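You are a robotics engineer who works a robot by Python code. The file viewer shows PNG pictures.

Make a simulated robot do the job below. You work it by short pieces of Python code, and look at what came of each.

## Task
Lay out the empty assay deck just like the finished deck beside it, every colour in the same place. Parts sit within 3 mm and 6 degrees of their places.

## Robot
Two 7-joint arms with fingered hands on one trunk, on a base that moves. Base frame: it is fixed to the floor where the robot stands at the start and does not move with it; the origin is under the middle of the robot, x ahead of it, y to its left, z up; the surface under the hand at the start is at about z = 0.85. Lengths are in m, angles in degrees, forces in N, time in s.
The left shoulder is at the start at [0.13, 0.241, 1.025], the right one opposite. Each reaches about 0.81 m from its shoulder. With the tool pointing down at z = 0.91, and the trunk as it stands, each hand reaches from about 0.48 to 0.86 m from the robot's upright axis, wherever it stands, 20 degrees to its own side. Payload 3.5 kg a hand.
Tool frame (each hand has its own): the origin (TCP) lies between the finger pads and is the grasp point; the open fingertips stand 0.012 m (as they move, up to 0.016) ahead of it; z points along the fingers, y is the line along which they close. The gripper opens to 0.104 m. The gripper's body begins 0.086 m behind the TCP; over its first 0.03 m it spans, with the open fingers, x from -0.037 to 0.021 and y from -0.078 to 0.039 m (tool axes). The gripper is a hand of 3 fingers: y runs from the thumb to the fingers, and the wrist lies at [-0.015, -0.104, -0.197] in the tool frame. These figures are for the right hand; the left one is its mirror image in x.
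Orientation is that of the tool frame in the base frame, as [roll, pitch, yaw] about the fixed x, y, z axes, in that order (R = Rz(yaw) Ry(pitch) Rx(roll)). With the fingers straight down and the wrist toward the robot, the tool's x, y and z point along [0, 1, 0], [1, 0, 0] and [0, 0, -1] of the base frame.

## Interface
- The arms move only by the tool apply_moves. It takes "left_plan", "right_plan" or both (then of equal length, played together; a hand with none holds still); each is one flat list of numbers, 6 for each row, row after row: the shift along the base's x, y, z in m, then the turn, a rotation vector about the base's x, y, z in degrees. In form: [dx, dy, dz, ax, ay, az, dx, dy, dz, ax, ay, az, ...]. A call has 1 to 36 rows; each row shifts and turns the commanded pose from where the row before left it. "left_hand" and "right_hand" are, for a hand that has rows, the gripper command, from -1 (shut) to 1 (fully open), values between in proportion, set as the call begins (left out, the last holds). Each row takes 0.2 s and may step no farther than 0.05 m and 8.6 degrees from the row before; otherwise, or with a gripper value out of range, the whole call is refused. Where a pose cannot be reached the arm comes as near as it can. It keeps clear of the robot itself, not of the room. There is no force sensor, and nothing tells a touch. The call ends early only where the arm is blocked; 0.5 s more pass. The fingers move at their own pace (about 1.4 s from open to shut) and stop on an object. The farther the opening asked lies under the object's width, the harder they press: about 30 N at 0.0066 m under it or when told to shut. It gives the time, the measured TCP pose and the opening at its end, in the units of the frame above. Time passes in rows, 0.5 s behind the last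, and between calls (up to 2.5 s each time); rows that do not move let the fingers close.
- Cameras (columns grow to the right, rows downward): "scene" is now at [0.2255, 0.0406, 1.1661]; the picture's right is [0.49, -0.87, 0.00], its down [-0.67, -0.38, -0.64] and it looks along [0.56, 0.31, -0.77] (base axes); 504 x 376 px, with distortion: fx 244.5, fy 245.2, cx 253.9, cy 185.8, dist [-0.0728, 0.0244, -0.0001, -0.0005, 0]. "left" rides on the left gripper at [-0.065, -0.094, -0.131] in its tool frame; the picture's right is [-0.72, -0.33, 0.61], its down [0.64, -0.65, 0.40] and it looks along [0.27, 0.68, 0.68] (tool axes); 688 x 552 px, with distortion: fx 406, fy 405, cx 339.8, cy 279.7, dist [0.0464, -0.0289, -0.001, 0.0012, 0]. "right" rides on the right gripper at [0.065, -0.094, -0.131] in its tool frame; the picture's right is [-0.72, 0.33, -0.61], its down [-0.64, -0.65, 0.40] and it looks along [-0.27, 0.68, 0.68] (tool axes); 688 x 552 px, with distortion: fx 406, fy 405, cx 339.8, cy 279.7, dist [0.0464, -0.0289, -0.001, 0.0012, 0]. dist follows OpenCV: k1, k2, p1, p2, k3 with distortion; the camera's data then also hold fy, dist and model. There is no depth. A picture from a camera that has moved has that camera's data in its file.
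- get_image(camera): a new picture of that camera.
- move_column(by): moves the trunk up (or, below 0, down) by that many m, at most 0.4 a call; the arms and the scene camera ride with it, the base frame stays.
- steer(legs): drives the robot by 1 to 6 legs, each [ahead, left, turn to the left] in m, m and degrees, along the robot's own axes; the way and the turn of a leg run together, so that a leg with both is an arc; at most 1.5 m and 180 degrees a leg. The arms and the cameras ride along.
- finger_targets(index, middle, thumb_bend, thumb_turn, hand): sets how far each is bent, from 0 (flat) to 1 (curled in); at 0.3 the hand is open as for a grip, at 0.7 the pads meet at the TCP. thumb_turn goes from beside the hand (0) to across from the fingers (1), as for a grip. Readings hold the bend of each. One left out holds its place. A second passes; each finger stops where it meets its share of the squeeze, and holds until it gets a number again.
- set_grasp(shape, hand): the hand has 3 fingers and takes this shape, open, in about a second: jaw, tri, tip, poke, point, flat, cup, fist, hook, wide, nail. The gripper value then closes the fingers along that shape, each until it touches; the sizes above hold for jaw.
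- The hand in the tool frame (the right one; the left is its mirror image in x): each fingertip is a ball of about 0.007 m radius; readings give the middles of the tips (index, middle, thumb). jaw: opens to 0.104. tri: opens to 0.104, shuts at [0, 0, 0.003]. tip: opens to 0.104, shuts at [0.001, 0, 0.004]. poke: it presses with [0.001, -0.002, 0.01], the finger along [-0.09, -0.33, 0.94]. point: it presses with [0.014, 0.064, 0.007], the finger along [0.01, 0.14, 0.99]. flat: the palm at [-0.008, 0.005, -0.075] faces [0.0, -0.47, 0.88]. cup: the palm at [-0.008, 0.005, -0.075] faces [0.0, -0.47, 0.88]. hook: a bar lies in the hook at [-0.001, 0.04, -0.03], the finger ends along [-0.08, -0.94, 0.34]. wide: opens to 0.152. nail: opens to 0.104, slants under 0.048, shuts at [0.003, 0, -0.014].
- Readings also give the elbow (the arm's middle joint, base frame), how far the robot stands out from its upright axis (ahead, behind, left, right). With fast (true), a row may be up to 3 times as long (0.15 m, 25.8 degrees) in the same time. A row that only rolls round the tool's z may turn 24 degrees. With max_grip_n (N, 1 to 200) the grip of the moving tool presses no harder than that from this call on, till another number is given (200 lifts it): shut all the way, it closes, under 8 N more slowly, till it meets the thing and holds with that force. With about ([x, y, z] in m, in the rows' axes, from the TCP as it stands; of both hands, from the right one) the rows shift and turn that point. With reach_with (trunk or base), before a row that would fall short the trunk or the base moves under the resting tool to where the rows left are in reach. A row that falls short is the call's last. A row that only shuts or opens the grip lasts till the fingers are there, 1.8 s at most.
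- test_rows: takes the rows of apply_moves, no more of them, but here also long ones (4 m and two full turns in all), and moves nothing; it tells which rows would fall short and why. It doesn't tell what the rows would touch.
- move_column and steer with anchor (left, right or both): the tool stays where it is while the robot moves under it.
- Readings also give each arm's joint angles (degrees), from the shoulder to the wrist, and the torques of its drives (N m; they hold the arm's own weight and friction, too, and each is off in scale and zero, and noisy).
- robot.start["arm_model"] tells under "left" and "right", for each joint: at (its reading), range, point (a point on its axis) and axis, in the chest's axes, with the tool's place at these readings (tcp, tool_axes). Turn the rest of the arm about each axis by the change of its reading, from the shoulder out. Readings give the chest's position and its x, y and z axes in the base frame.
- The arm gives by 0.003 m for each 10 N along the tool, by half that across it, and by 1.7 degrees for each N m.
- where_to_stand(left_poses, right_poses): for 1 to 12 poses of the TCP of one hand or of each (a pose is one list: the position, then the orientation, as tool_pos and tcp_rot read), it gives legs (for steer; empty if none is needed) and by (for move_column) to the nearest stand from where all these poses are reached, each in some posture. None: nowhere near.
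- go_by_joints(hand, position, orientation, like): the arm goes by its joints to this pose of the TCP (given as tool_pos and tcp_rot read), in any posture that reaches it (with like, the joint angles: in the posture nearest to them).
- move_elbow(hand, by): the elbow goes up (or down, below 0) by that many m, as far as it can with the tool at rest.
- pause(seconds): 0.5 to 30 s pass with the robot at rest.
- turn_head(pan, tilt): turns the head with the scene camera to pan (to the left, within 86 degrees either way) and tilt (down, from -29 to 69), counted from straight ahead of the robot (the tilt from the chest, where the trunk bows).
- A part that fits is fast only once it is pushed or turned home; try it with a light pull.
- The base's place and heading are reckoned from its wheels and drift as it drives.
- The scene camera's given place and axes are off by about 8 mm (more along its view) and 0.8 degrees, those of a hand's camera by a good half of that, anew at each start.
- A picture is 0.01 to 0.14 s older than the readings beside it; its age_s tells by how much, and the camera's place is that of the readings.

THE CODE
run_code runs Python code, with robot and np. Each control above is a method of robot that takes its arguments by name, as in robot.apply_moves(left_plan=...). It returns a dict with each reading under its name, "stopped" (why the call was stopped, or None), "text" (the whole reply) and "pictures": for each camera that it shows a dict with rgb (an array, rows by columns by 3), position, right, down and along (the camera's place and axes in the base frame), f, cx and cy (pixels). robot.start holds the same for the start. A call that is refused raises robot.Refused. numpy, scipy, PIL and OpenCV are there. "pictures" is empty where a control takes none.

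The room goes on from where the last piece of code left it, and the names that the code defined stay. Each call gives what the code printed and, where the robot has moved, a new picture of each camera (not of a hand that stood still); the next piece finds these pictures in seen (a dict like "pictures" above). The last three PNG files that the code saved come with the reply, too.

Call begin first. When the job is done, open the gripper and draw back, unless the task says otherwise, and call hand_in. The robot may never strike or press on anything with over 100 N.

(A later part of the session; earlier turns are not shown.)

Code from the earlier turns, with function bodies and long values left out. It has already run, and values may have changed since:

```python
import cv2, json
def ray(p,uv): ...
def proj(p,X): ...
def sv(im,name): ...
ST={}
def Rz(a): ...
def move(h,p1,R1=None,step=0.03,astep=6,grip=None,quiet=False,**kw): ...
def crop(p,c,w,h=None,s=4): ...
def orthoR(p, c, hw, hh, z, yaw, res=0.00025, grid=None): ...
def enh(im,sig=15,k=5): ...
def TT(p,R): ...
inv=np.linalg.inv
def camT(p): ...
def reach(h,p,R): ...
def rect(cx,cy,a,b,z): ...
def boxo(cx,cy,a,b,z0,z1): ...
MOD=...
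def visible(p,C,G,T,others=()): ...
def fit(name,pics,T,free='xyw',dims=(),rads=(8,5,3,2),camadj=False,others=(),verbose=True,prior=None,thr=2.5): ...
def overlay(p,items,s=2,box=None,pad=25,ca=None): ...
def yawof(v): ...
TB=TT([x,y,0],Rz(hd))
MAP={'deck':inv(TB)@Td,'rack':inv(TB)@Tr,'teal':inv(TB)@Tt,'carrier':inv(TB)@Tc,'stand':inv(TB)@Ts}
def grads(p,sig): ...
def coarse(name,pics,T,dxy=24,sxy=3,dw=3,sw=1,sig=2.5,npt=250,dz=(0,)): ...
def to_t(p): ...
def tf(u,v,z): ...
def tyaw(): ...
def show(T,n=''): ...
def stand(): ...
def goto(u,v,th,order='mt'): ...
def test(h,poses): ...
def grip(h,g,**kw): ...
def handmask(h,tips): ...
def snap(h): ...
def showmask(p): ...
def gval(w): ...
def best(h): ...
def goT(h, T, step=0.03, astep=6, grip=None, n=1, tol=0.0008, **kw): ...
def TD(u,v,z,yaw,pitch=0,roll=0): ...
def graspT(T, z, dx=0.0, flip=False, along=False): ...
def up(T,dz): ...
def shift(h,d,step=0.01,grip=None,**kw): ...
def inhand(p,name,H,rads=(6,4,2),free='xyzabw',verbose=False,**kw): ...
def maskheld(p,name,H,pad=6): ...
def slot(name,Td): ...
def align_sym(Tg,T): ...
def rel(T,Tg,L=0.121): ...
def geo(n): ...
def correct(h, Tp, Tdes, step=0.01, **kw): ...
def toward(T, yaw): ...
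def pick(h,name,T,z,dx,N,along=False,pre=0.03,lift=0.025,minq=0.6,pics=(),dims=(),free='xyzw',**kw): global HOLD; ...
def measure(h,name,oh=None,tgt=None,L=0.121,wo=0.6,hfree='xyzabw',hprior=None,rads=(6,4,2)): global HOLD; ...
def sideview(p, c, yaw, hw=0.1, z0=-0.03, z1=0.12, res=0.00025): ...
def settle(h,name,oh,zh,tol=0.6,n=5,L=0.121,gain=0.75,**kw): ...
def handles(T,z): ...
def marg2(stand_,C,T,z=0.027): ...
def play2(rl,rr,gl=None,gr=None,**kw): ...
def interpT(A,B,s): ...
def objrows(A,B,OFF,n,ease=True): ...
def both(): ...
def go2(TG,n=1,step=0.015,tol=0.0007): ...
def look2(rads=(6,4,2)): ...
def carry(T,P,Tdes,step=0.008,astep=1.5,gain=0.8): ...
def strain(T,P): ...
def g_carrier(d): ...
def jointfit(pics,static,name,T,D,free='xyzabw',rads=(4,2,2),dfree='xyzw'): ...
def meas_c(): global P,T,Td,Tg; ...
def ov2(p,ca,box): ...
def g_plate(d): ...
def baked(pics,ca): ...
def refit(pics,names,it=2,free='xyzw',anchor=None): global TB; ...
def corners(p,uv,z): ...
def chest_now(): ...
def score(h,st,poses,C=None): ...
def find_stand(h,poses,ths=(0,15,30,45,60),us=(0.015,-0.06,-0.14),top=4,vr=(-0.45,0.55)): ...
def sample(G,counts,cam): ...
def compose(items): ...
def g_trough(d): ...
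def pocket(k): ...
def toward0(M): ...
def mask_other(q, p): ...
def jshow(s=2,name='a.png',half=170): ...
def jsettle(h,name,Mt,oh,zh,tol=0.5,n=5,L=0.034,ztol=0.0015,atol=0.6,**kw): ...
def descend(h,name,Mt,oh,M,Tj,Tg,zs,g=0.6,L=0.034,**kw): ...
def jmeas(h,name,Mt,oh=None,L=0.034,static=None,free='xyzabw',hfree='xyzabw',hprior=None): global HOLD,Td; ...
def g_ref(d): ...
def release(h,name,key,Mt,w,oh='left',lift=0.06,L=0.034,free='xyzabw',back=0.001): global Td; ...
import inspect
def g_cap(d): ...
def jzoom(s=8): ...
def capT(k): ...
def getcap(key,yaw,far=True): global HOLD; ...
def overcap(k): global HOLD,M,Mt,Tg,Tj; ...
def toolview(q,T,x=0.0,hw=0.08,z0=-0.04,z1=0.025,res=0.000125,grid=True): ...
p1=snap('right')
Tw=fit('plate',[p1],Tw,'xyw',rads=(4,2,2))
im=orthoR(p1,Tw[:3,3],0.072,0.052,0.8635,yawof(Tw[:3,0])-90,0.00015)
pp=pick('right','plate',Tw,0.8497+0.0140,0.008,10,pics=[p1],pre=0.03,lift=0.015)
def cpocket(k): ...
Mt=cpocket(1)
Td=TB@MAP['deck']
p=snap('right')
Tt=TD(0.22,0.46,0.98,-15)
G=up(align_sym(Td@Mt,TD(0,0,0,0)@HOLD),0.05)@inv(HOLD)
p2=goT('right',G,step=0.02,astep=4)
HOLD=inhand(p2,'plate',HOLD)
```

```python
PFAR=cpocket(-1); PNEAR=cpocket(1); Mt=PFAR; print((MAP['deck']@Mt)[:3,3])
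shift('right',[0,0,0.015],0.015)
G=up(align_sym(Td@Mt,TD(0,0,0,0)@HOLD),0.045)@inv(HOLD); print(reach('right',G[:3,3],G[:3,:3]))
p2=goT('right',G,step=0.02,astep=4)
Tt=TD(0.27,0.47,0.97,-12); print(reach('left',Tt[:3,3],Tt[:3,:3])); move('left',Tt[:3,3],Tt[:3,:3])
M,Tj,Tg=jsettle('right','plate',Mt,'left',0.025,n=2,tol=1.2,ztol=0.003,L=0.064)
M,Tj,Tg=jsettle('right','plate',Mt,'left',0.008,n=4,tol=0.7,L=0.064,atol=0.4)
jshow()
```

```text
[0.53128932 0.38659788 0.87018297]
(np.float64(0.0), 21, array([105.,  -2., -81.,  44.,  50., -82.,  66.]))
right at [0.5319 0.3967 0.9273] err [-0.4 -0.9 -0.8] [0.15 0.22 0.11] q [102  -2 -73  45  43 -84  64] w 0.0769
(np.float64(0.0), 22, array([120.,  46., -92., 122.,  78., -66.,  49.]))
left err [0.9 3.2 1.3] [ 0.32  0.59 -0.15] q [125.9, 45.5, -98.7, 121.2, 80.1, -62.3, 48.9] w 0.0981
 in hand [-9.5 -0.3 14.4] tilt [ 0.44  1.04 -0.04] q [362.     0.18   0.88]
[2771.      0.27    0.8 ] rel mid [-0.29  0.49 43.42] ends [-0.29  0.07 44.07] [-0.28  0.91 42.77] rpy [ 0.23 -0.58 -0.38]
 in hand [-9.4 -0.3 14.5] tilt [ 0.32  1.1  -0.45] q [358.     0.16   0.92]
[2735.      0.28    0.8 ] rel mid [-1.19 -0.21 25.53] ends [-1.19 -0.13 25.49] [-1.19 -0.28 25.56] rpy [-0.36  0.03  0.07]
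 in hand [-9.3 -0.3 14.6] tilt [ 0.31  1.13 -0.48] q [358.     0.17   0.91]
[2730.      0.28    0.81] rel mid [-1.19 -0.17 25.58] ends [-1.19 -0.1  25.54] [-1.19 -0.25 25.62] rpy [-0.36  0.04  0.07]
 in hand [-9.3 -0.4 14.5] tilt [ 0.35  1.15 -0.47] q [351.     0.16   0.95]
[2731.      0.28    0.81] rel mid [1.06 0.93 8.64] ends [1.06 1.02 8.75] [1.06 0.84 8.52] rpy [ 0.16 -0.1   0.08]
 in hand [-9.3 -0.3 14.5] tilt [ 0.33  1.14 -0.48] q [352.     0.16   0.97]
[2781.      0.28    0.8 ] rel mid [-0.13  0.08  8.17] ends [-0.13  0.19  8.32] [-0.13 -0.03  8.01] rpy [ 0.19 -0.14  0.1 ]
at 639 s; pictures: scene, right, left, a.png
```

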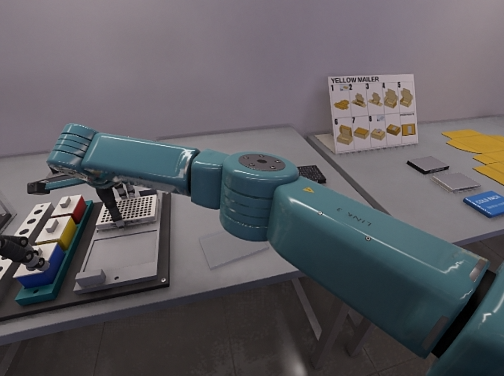

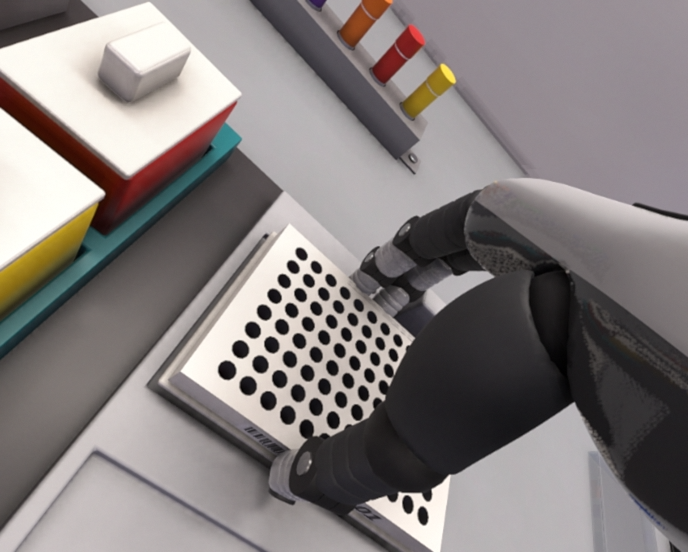

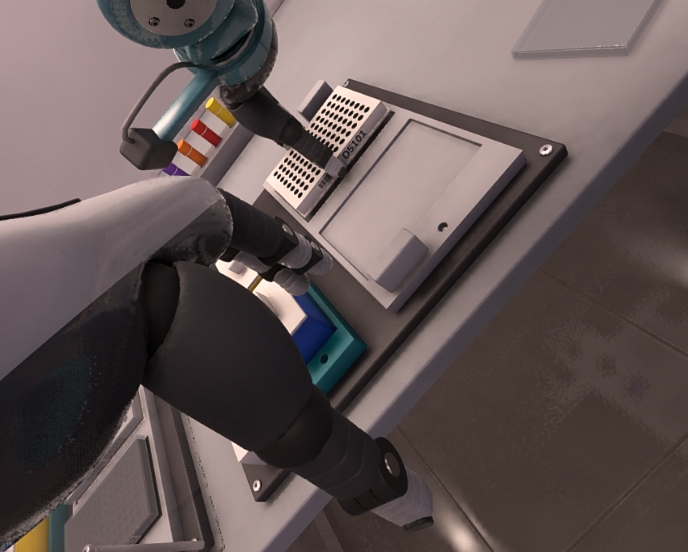

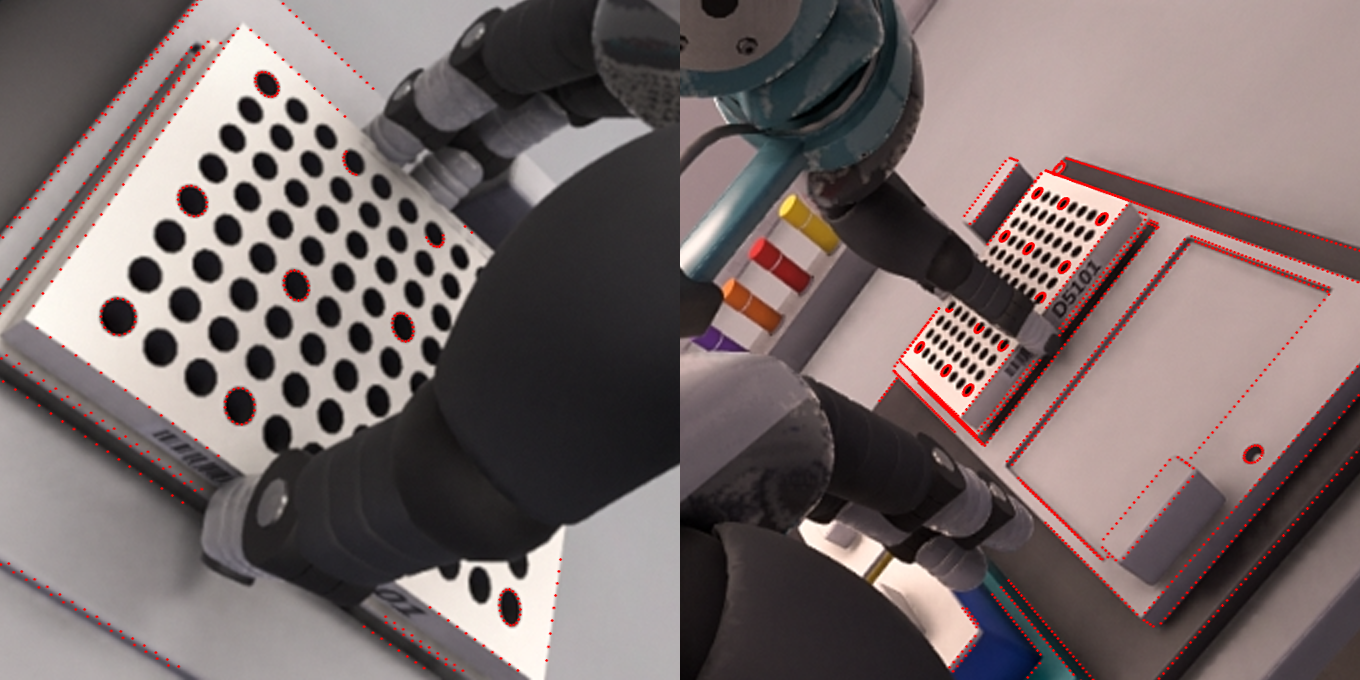

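```python
M,Tj,Tg,ok=descend('right','plate',Mt,'left',M,Tj,Tg,[0.0045,0.0005],L=0.064)
print(ok,ST['right_fingertips'])
if ok and M[2,3]<0.0016 and np.abs(M[:2,3]).max()<0.0015:
    release('right','plate','plate_white',Mt,0.092,back=0,lift=0.05,L=0.064)
jzoom(4)
```

```text
in hand [-9.3 -0.4 14.5] tilt [ 0.36  1.16 -0.47] q [352.     0.15   0.97]
[2760.      0.3     0.77] rel mid [ 0.22 -0.42  4.46] ends [ 0.22 -0.21  4.58] [ 0.22 -0.62  4.34] rpy [ 0.21 -0.11  0.18]
 in hand [-9.3 -0.5 14.4] tilt [ 0.39  0.98 -0.51] q [311.     0.13   0.97]
[2716.      0.29    0.79] rel mid [ 0.44 -0.57  1.8 ] ends [ 0.44 -0.54  1.58] [ 0.44 -0.61  2.02] rpy [-0.06  0.2   0.03]
True [[0.0062, 0.0442, 0.0032], [-0.0114, 0.0446, 0.0044], [0.0, -0.0461, 0.0024]]
at 640 s; pictures: scene, right, b.png
```

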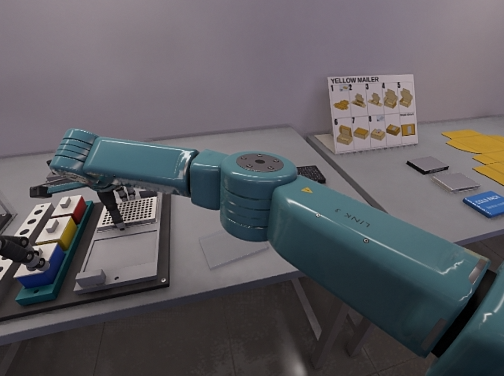

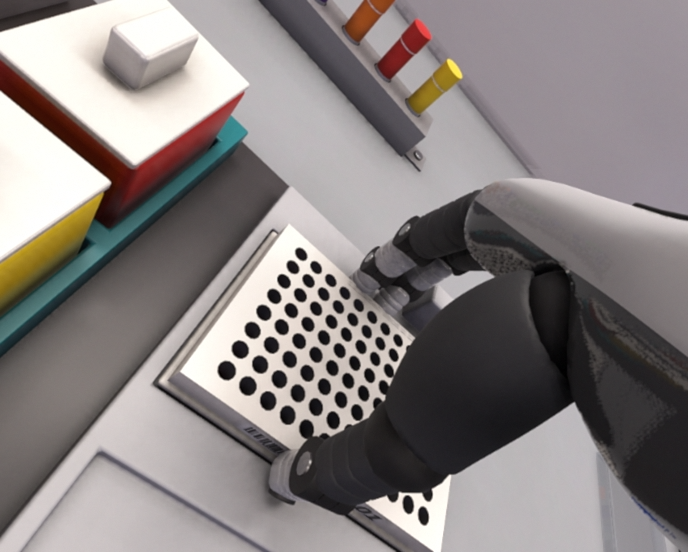

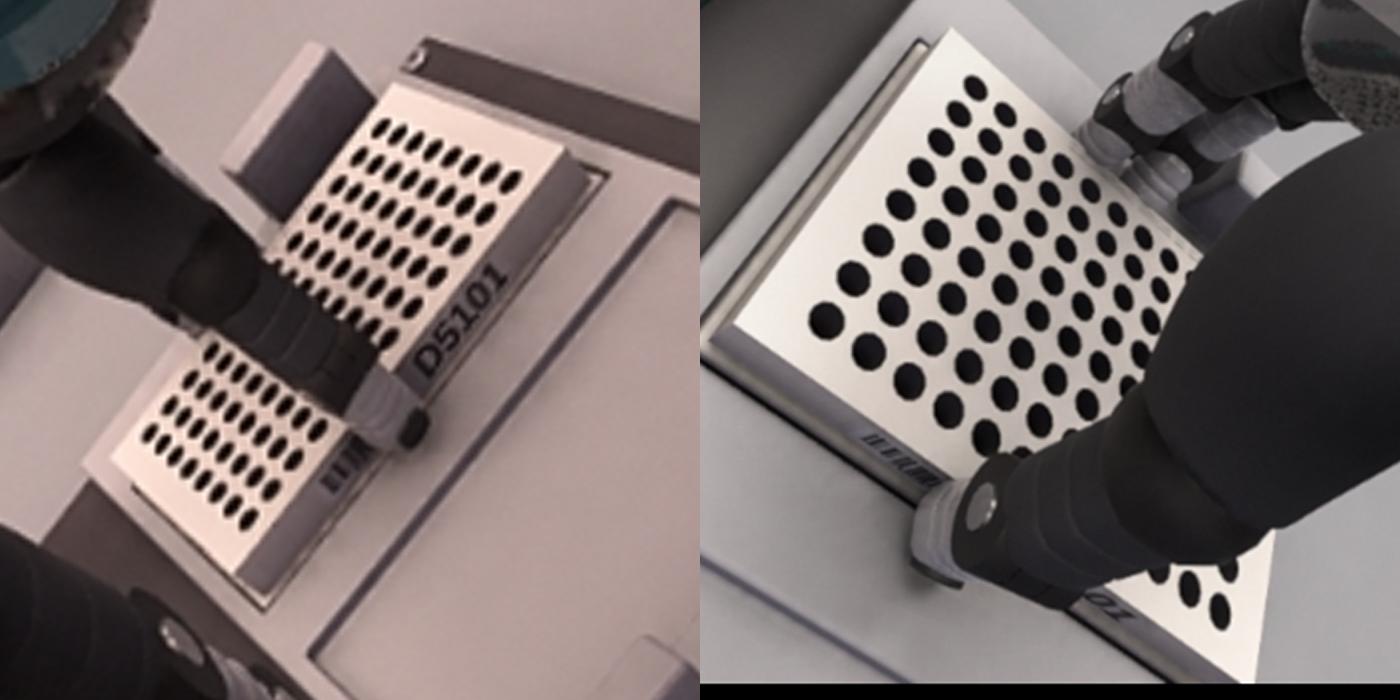

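```python
release('right','plate','plate_white',Mt,0.092,back=0,lift=0.05,L=0.064)
jzoom(4)
Pb=MAP['plate_black']; yb=yawof(Pb[:3,0])-90+180; print(Pb[:3,3],yb)
o=find_stand('right',[(Pb[0,3],Pb[1,3],0.864,yb),(Pb[0,3],Pb[1,3],0.95,yb)],ths=(60,70,80,90,100),us=(0.0,-0.06,-0.14),top=12,vr=(-0.7,0.1))
```

```text
released [3084.      0.28    0.77] rel mid [ 0.53 -0.09  0.2 ] ends [ 0.53 -0.32  0.04] [0.53 0.14 0.35] rpy [ 0.08  0.14 -0.2 ]
[ 0.61352277 -0.08420834  0.8497    ] 175.3485389949811
[(10, 0.0, -0.18, 80), (10, 0.0, -0.23, 80), (9, 0.0, -0.08, 70), (9, 0.0, -0.13, 80), (9, 0.0, -0.13, 70), (9, 0.0, -0.23, 90), (9, 0.0, -0.28, 90), (9, 0.0, -0.33, 90), (8, 0.0, -0.03, 70), (8, 0.0, -0.08, 80), (8, 0.0, -0.18, 90), (7, 0.0, -0.13, 90)]
at 643 s; pictures: scene, right, a.png, b.png
```

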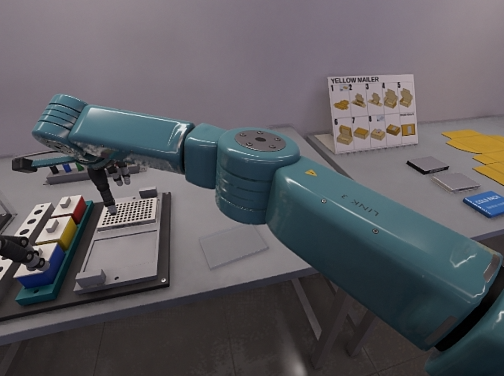

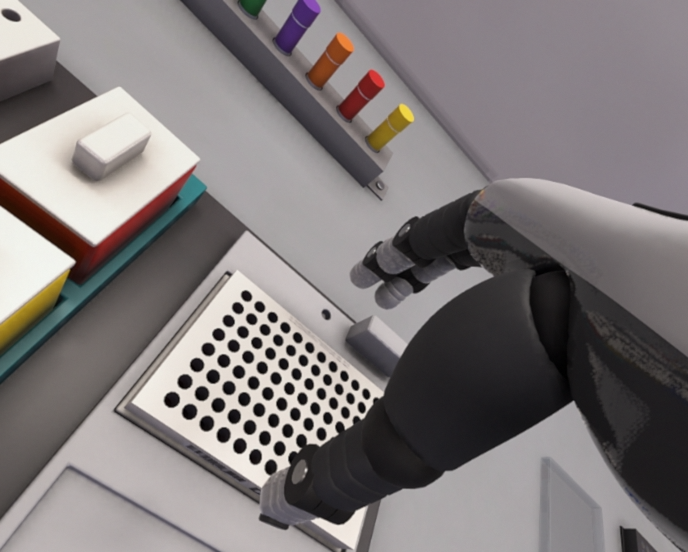

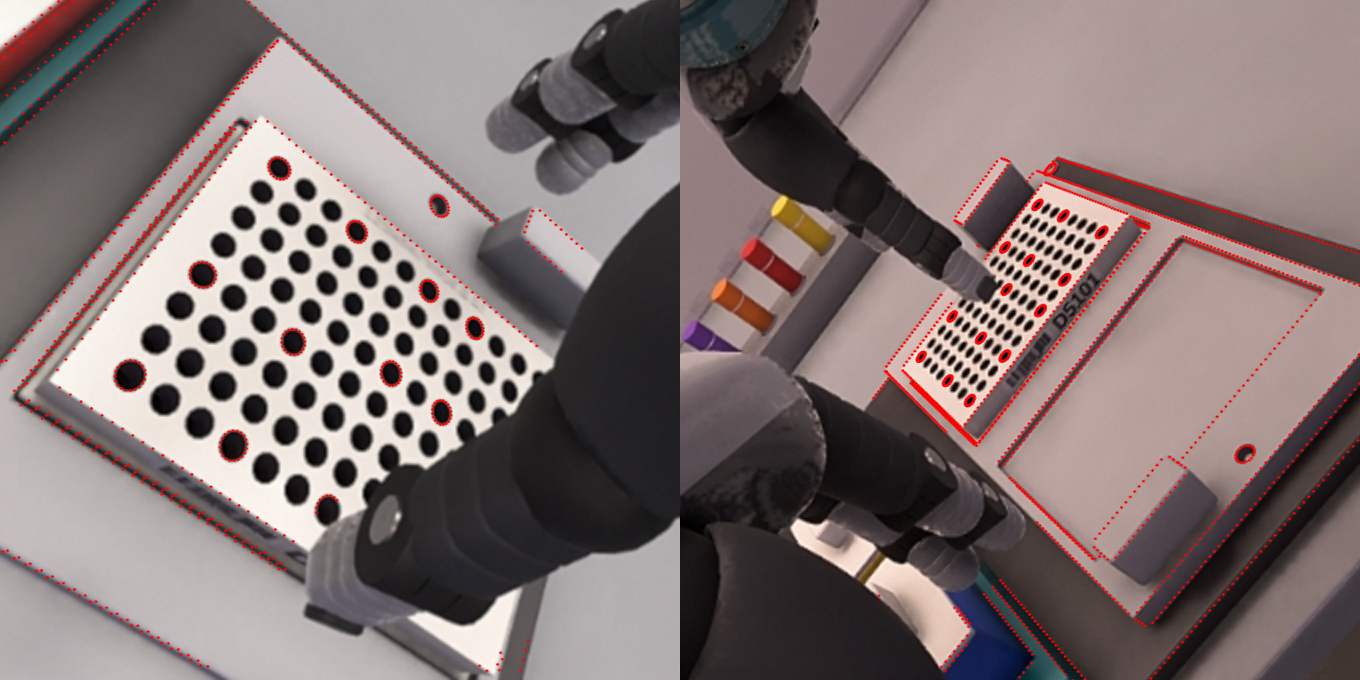

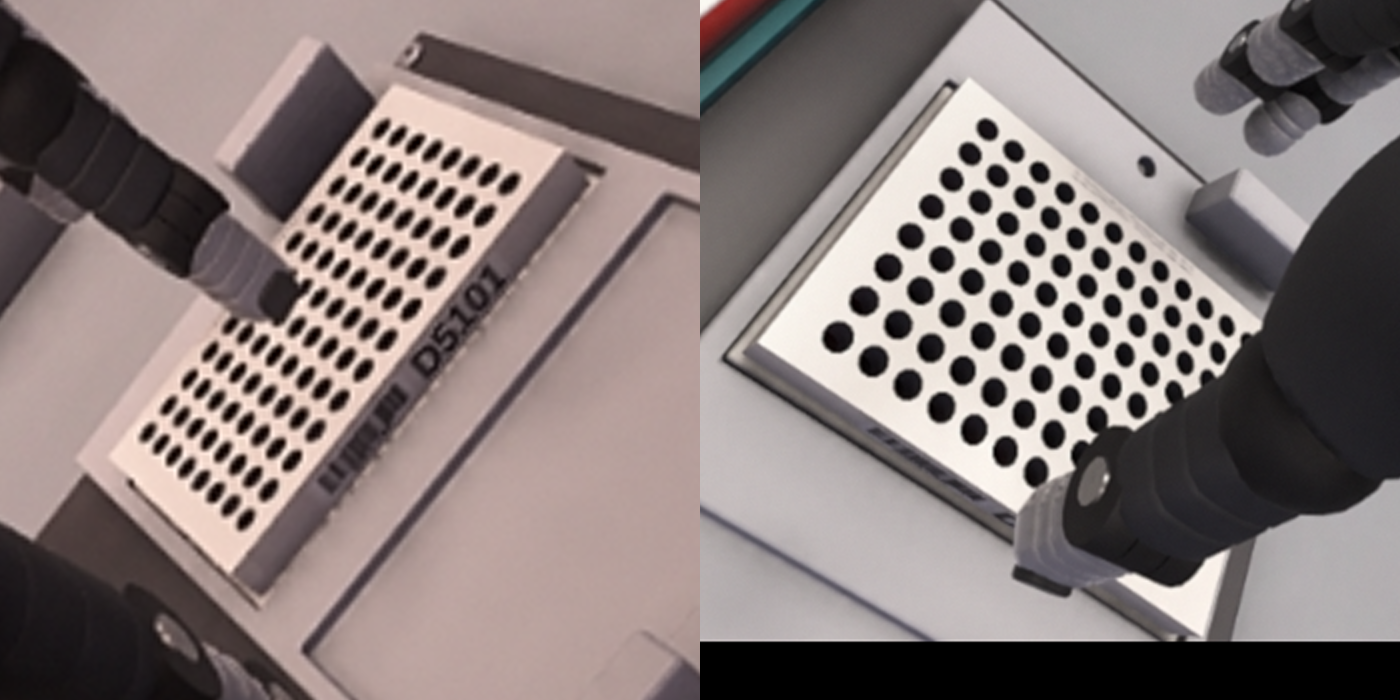

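```python
shift('right',[0,0,0.03],0.02)
LP=[]
for Tt in (TD(0.52,0.05,0.96,10),TD(0.575,0.05,0.94,55),TD(0.575,0.07,0.95,90)):
    print(reach('right',Tt[:3,3],Tt[:3,:3])); move('right',Tt[:3,3],Tt[:3,:3],grip=1); LP.append(snap('right'))
ims=[crop(q,np.ravel(proj(q,tf(0.575,0.07,0.855))),330,300,2.2) for q in LP]
sv(np.vstack([np.hstack(ims),np.hstack([enh(i,25,4) for i in ims])]),'a.png')
```

```text
(np.float64(0.0), 38, array([104.,  66., -77., 102.,  67., -77.,  46.]))
right err [ 0.6 -2.6 -0.6] [ 0.02 -0.63  0.15] q [102.7, 66.8, -75.2, 102.4, 65.8, -77.0, 45.7] w 0.0982
(np.float64(0.1), 46, array([100.,  57., -72.,  67.,  99., -69., -27.]))
right err [0.6 2.1 1.4] [-0.31 -0.19  0.05] q [99.5, 56.4, -71.1, 66.8, 97.6, -69.9, -27.1] w 0.0982
(np.float64(0.0), 22, array([107.,  36., -75.,  26., 112., -93., -77.]))
right err [-1.   1.  -0.9] [ 0.14  0.33 -0.15] q [104.9, 36.4, -66.7, 27.3, 105.7, -93.9, -75.6] w 0.0982
at 650 s; pictures: scene, right
```

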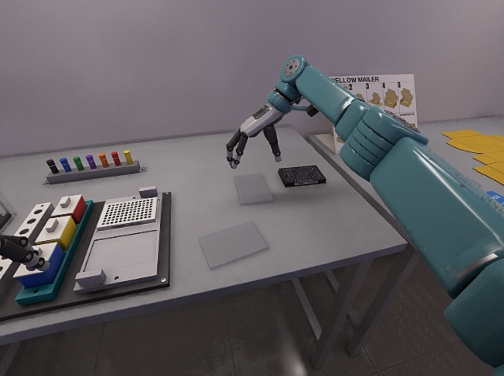

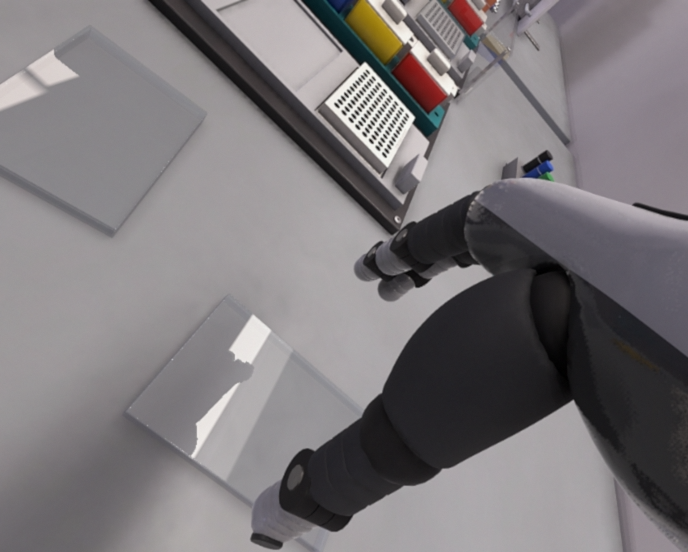

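```python
for q,n in zip(LP,'abc'):
    i=crop(q,np.ravel(proj(q,tf(0.575,0.07,0.855))),330,300,2.4); sv(np.hstack([i,enh(i,25,4)]),n+'.png')
```

```text
at 650 s; pictures: a.png, b.png, c.png
```

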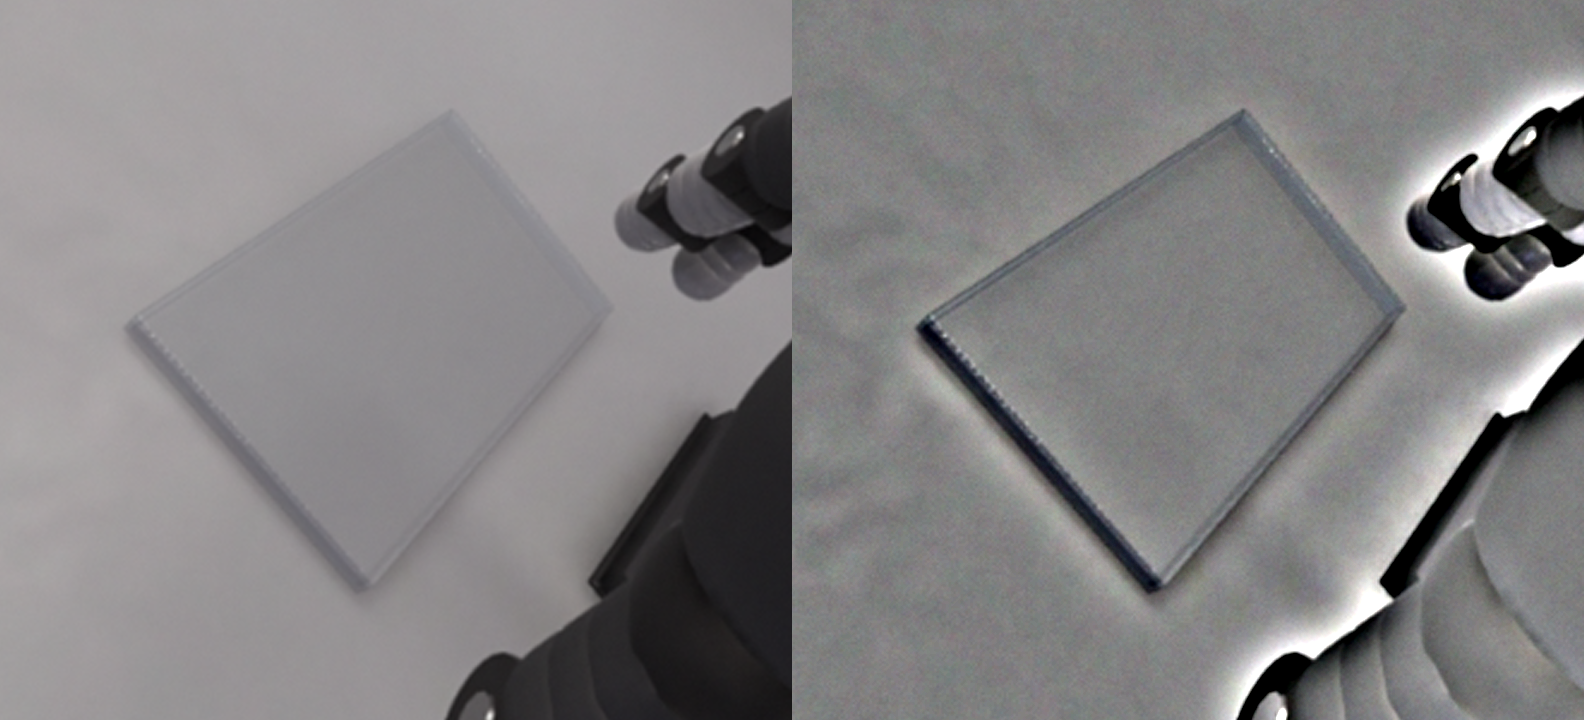

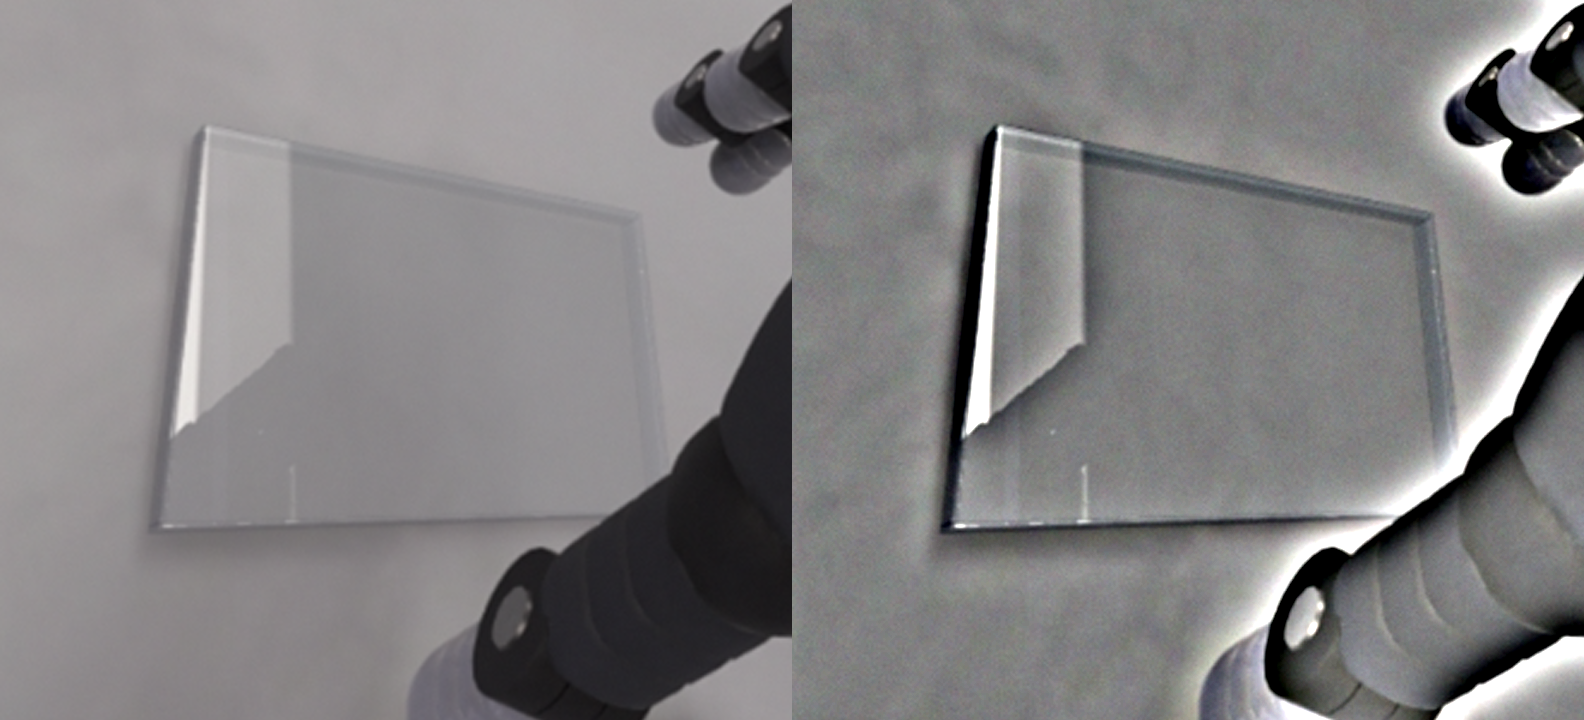

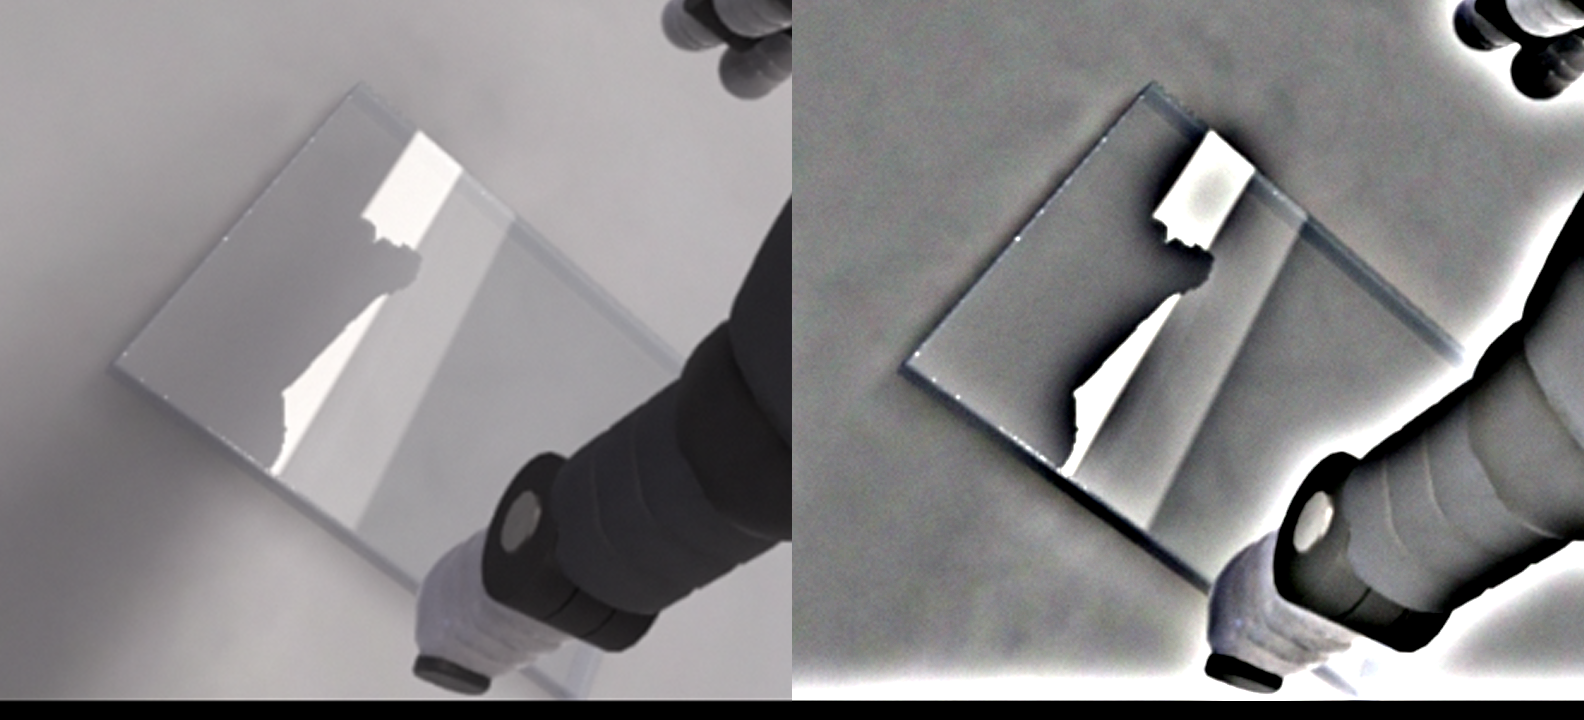

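```python
def unc(q,uv): c=np.ravel(proj(q,tf(0.575,0.07,0.855))); return np.array(uv)/2.4+c-[165,150]
def tri2(obs):
    A=np.zeros((3,3)); b=np.zeros(3)
    for q,uv in obs:
        d=np.ravel(ray(q,uv)); d/=np.linalg.norm(d); Pm=np.eye(3)-np.outer(d,d); A+=Pm; b+=Pm@np.array(q['position'])
    return np.linalg.solve(A,b)
a,b,c=LP
NL=tri2([(a,unc(a,(138,317))),(b,unc(b,(205,125))),(c,unc(c,(360,82)))])
NR=tri2([(a,unc(a,(370,580))),(b,unc(b,(160,525))),(c,unc(c,(120,360)))])
FL=tri2([(a,unc(a,(453,107))),(b,unc(b,(640,213)))])
print(to_t(np.array([NL,NR,FL])),np.linalg.norm(NL-NR),np.linalg.norm(NL-FL))
def g_lid(d): return dict(segs=rect(0,0,d['L'],d['W'],d['H'])+rect(0,0,d['L'],d['W'],0),boxes=[boxo(0,0,d['L'],d['W'],0,d['H'])])
MOD['lid']=(g_lid,dict(L=127.5,W=85.3,H=7.0))
cc=(NR+FL)/2; Tl=TT([cc[0],cc[1],0.8497],Rz(yawof(NL-FL)))
Tl=fit('lid',LP,Tl,'xyw',dims=('L','W','H'),rads=(3,2,1.5,1.5),camadj=True,thr=0.8); MOD['lid'][1].update(fit.d); print(to_t(Tl[:3,3]),yawof(Tl[:3,0])-tyaw())
sv(overlay(LP[0],[('lid',Tl)],2),'a.png'); sv(overlay(LP[2],[('lid',Tl)],2),'b.png')
```

```text
[[0.52809729 0.12155631 0.85941389]
 [0.52409175 0.03730211 0.8580771 ]
 [0.65570408 0.11542815 0.85947035]] 0.08435995644405457 0.1277538654785069
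lid n 598 med|r| 0.29 in<0.7 0.80 pos(r) [ 0.6633 -0.3714  0.8497] rpy(r) [  0.     0.   156.97] sd [0.46 0.38 0.12]
    {'L': 124.99, 'W': 84.1, 'H': 9.38} [0.54 0.29 0.43]
[0.5882142  0.07563422 0.8497    ] -182.97730987625
at 650 s; pictures: a.png, b.png
```

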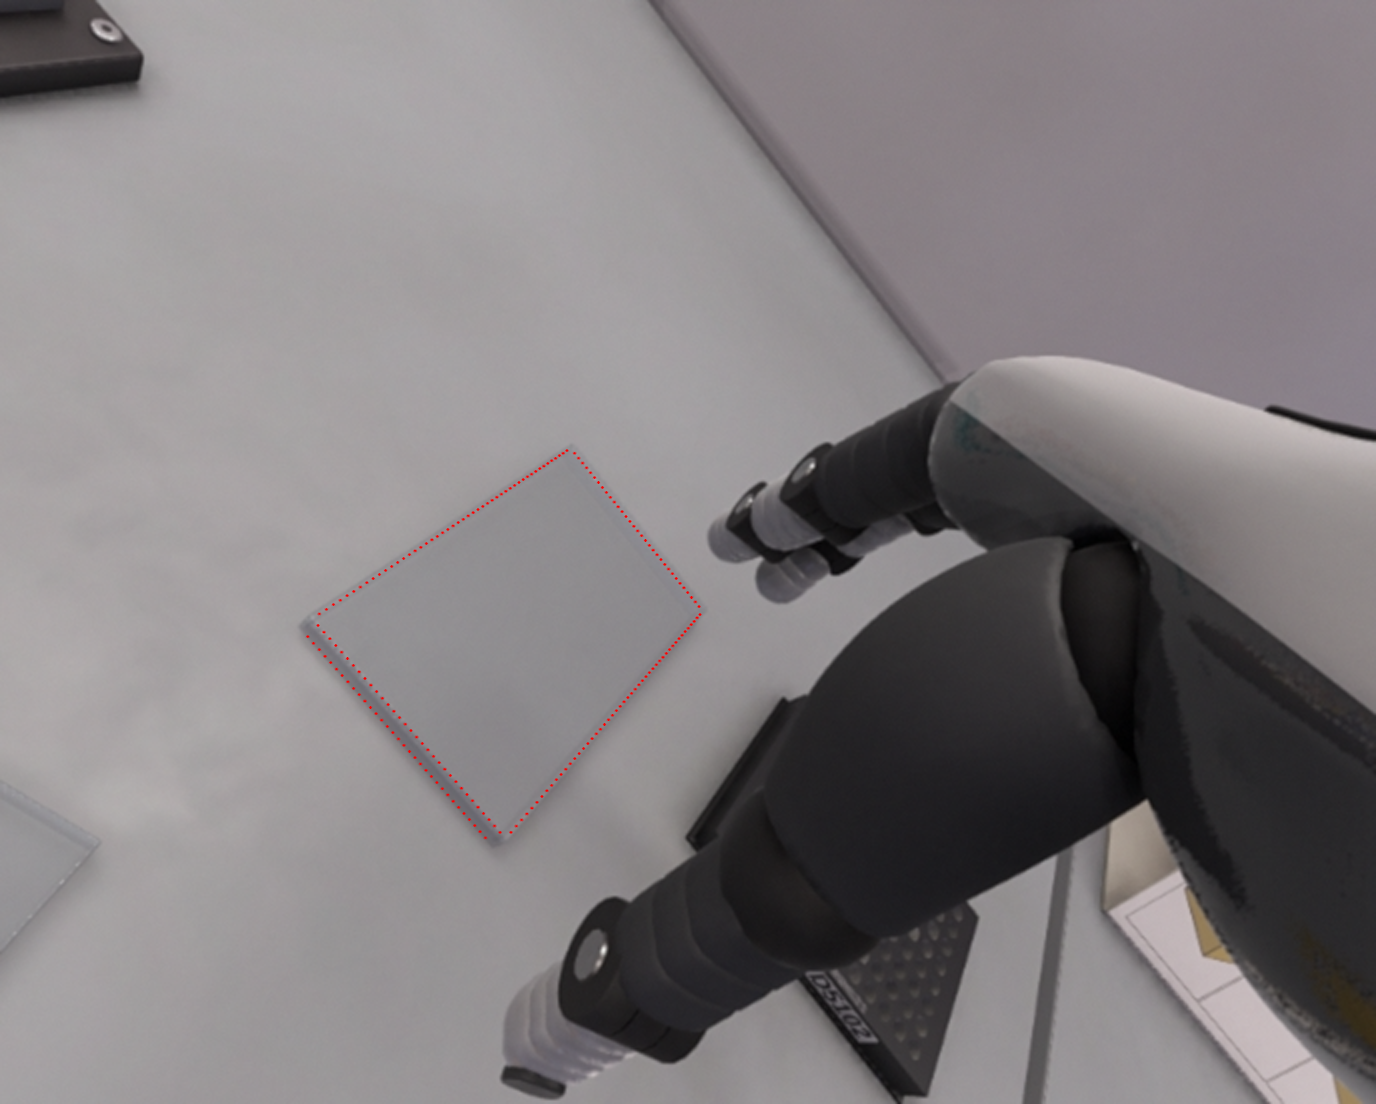

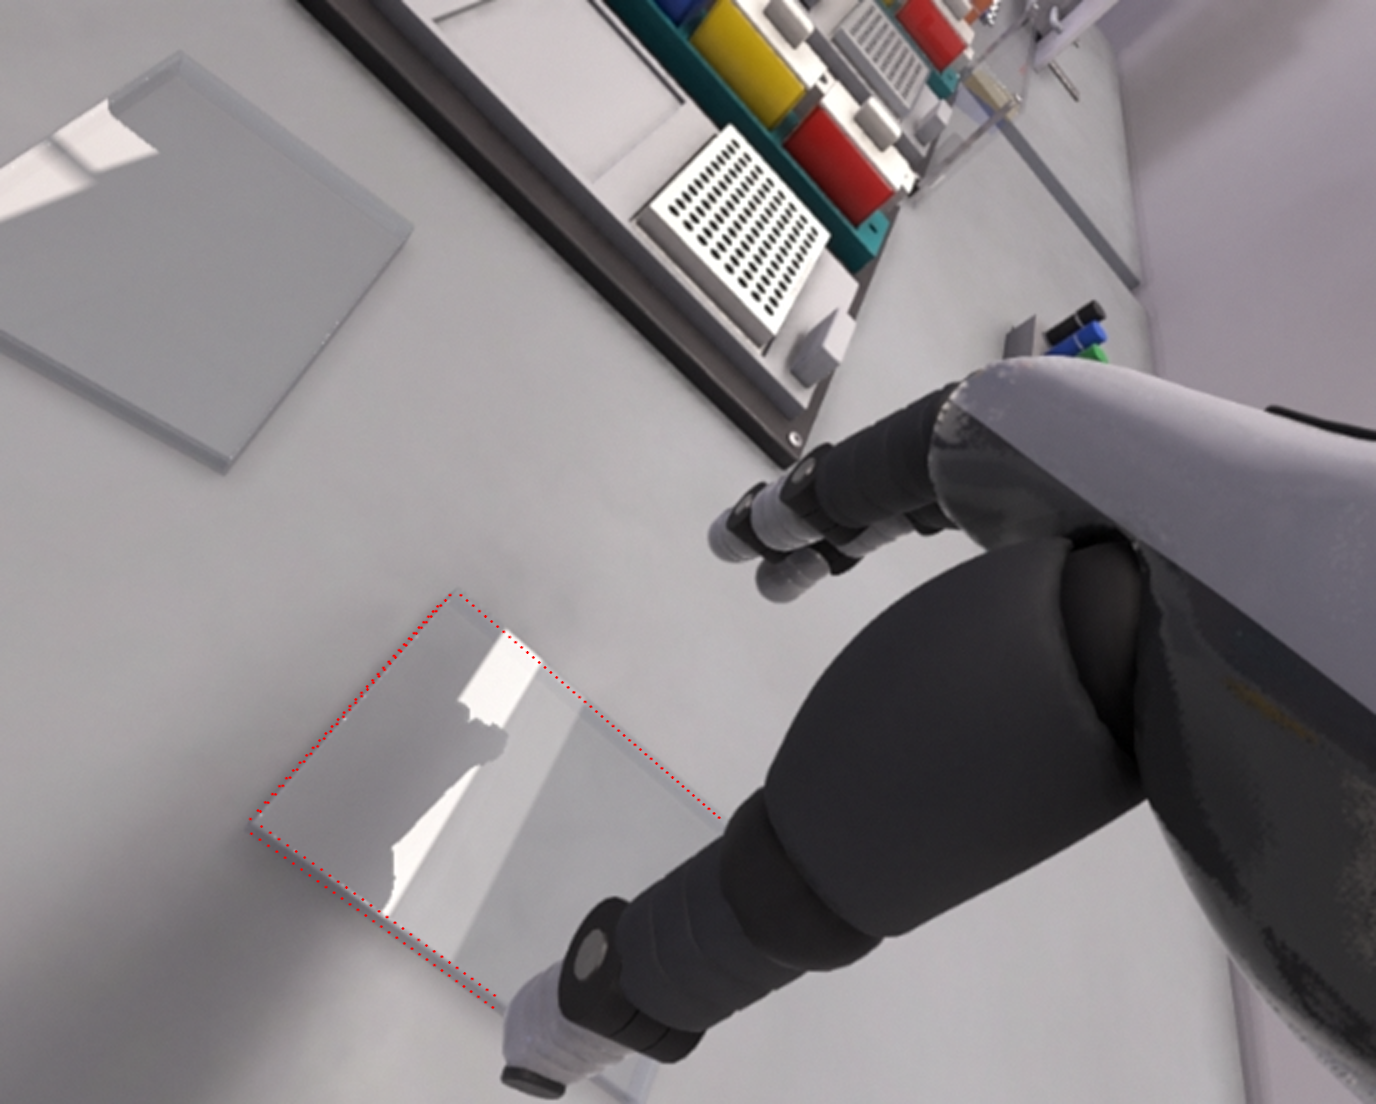

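```python
def ovz(q,items,X,w,s,e=0,h=None):
    c=np.ravel(proj(q,X)); h=h or w; im=crop(q,c,w,h,s)
    if e: im=enh(im,8*s,e)
    for k,(n,T_) in enumerate(items):
        ok,uv,t,cnt,cam=visible(q,camT(q),geo(n),T_)
        for u in uv[ok]:
            v=(u-c+[w/2,h/2])*s; cv2.circle(im,(int(v[0]*16),int(v[1]*16)),14,[(255,0,0),(0,255,0),(255,255,0)][k%3],-1,cv2.LINE_AA,4)
    return im
MOD['lid'][1].update(L=127.6,W=85.4,H=9.0)
Tl=TT([cc[0],cc[1],0.8497],Rz(yawof(Tl[:3,0])))
Tl=fit('lid',LP,Tl,'xyw',rads=(2,1.5),camadj=True,thr=0.8); print(to_t(Tl[:3,3]))
Tl=fit('lid',LP,Tl,'xyw',dims=('L','W','H'),rads=(1.2,1.2),camadj=True,thr=0.8); print(to_t(Tl[:3,3]),fit.ca.round(2)); MOD['lid'][1].update(fit.d)
for q,n in zip(LP,'abc'): sv(ovz(q,[('lid',Tl)],Tl[:3,3],270,4,5),n+'.png')
```

```text
lid n 613 med|r| 0.51 in<0.7 0.59 pos(r) [ 0.6648 -0.3712  0.8497] rpy(r) [  0.     0.   157.03] sd [0.33 0.33 0.12]
[0.58959733 0.07629868 0.8497    ]
lid n 609 med|r| 0.17 in<0.7 0.89 pos(r) [ 0.6649 -0.3715  0.8497] rpy(r) [  0.     0.   157.01] sd [0.45 0.36 0.11]
    {'L': 128.17, 'W': 86.07, 'H': 10.04} [0.48 0.25 0.41]
[0.58975876 0.07601967 0.8497    ] [[ 0.2  -0.03  0.17 -0.01 -0.03 -0.  ]
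 [ 0.    0.04 -0.12 -0.    0.    0.01]
 [-0.2  -0.    0.05  0.    0.02  0.  ]]
at 650 s; pictures: a.png, b.png, c.png
```

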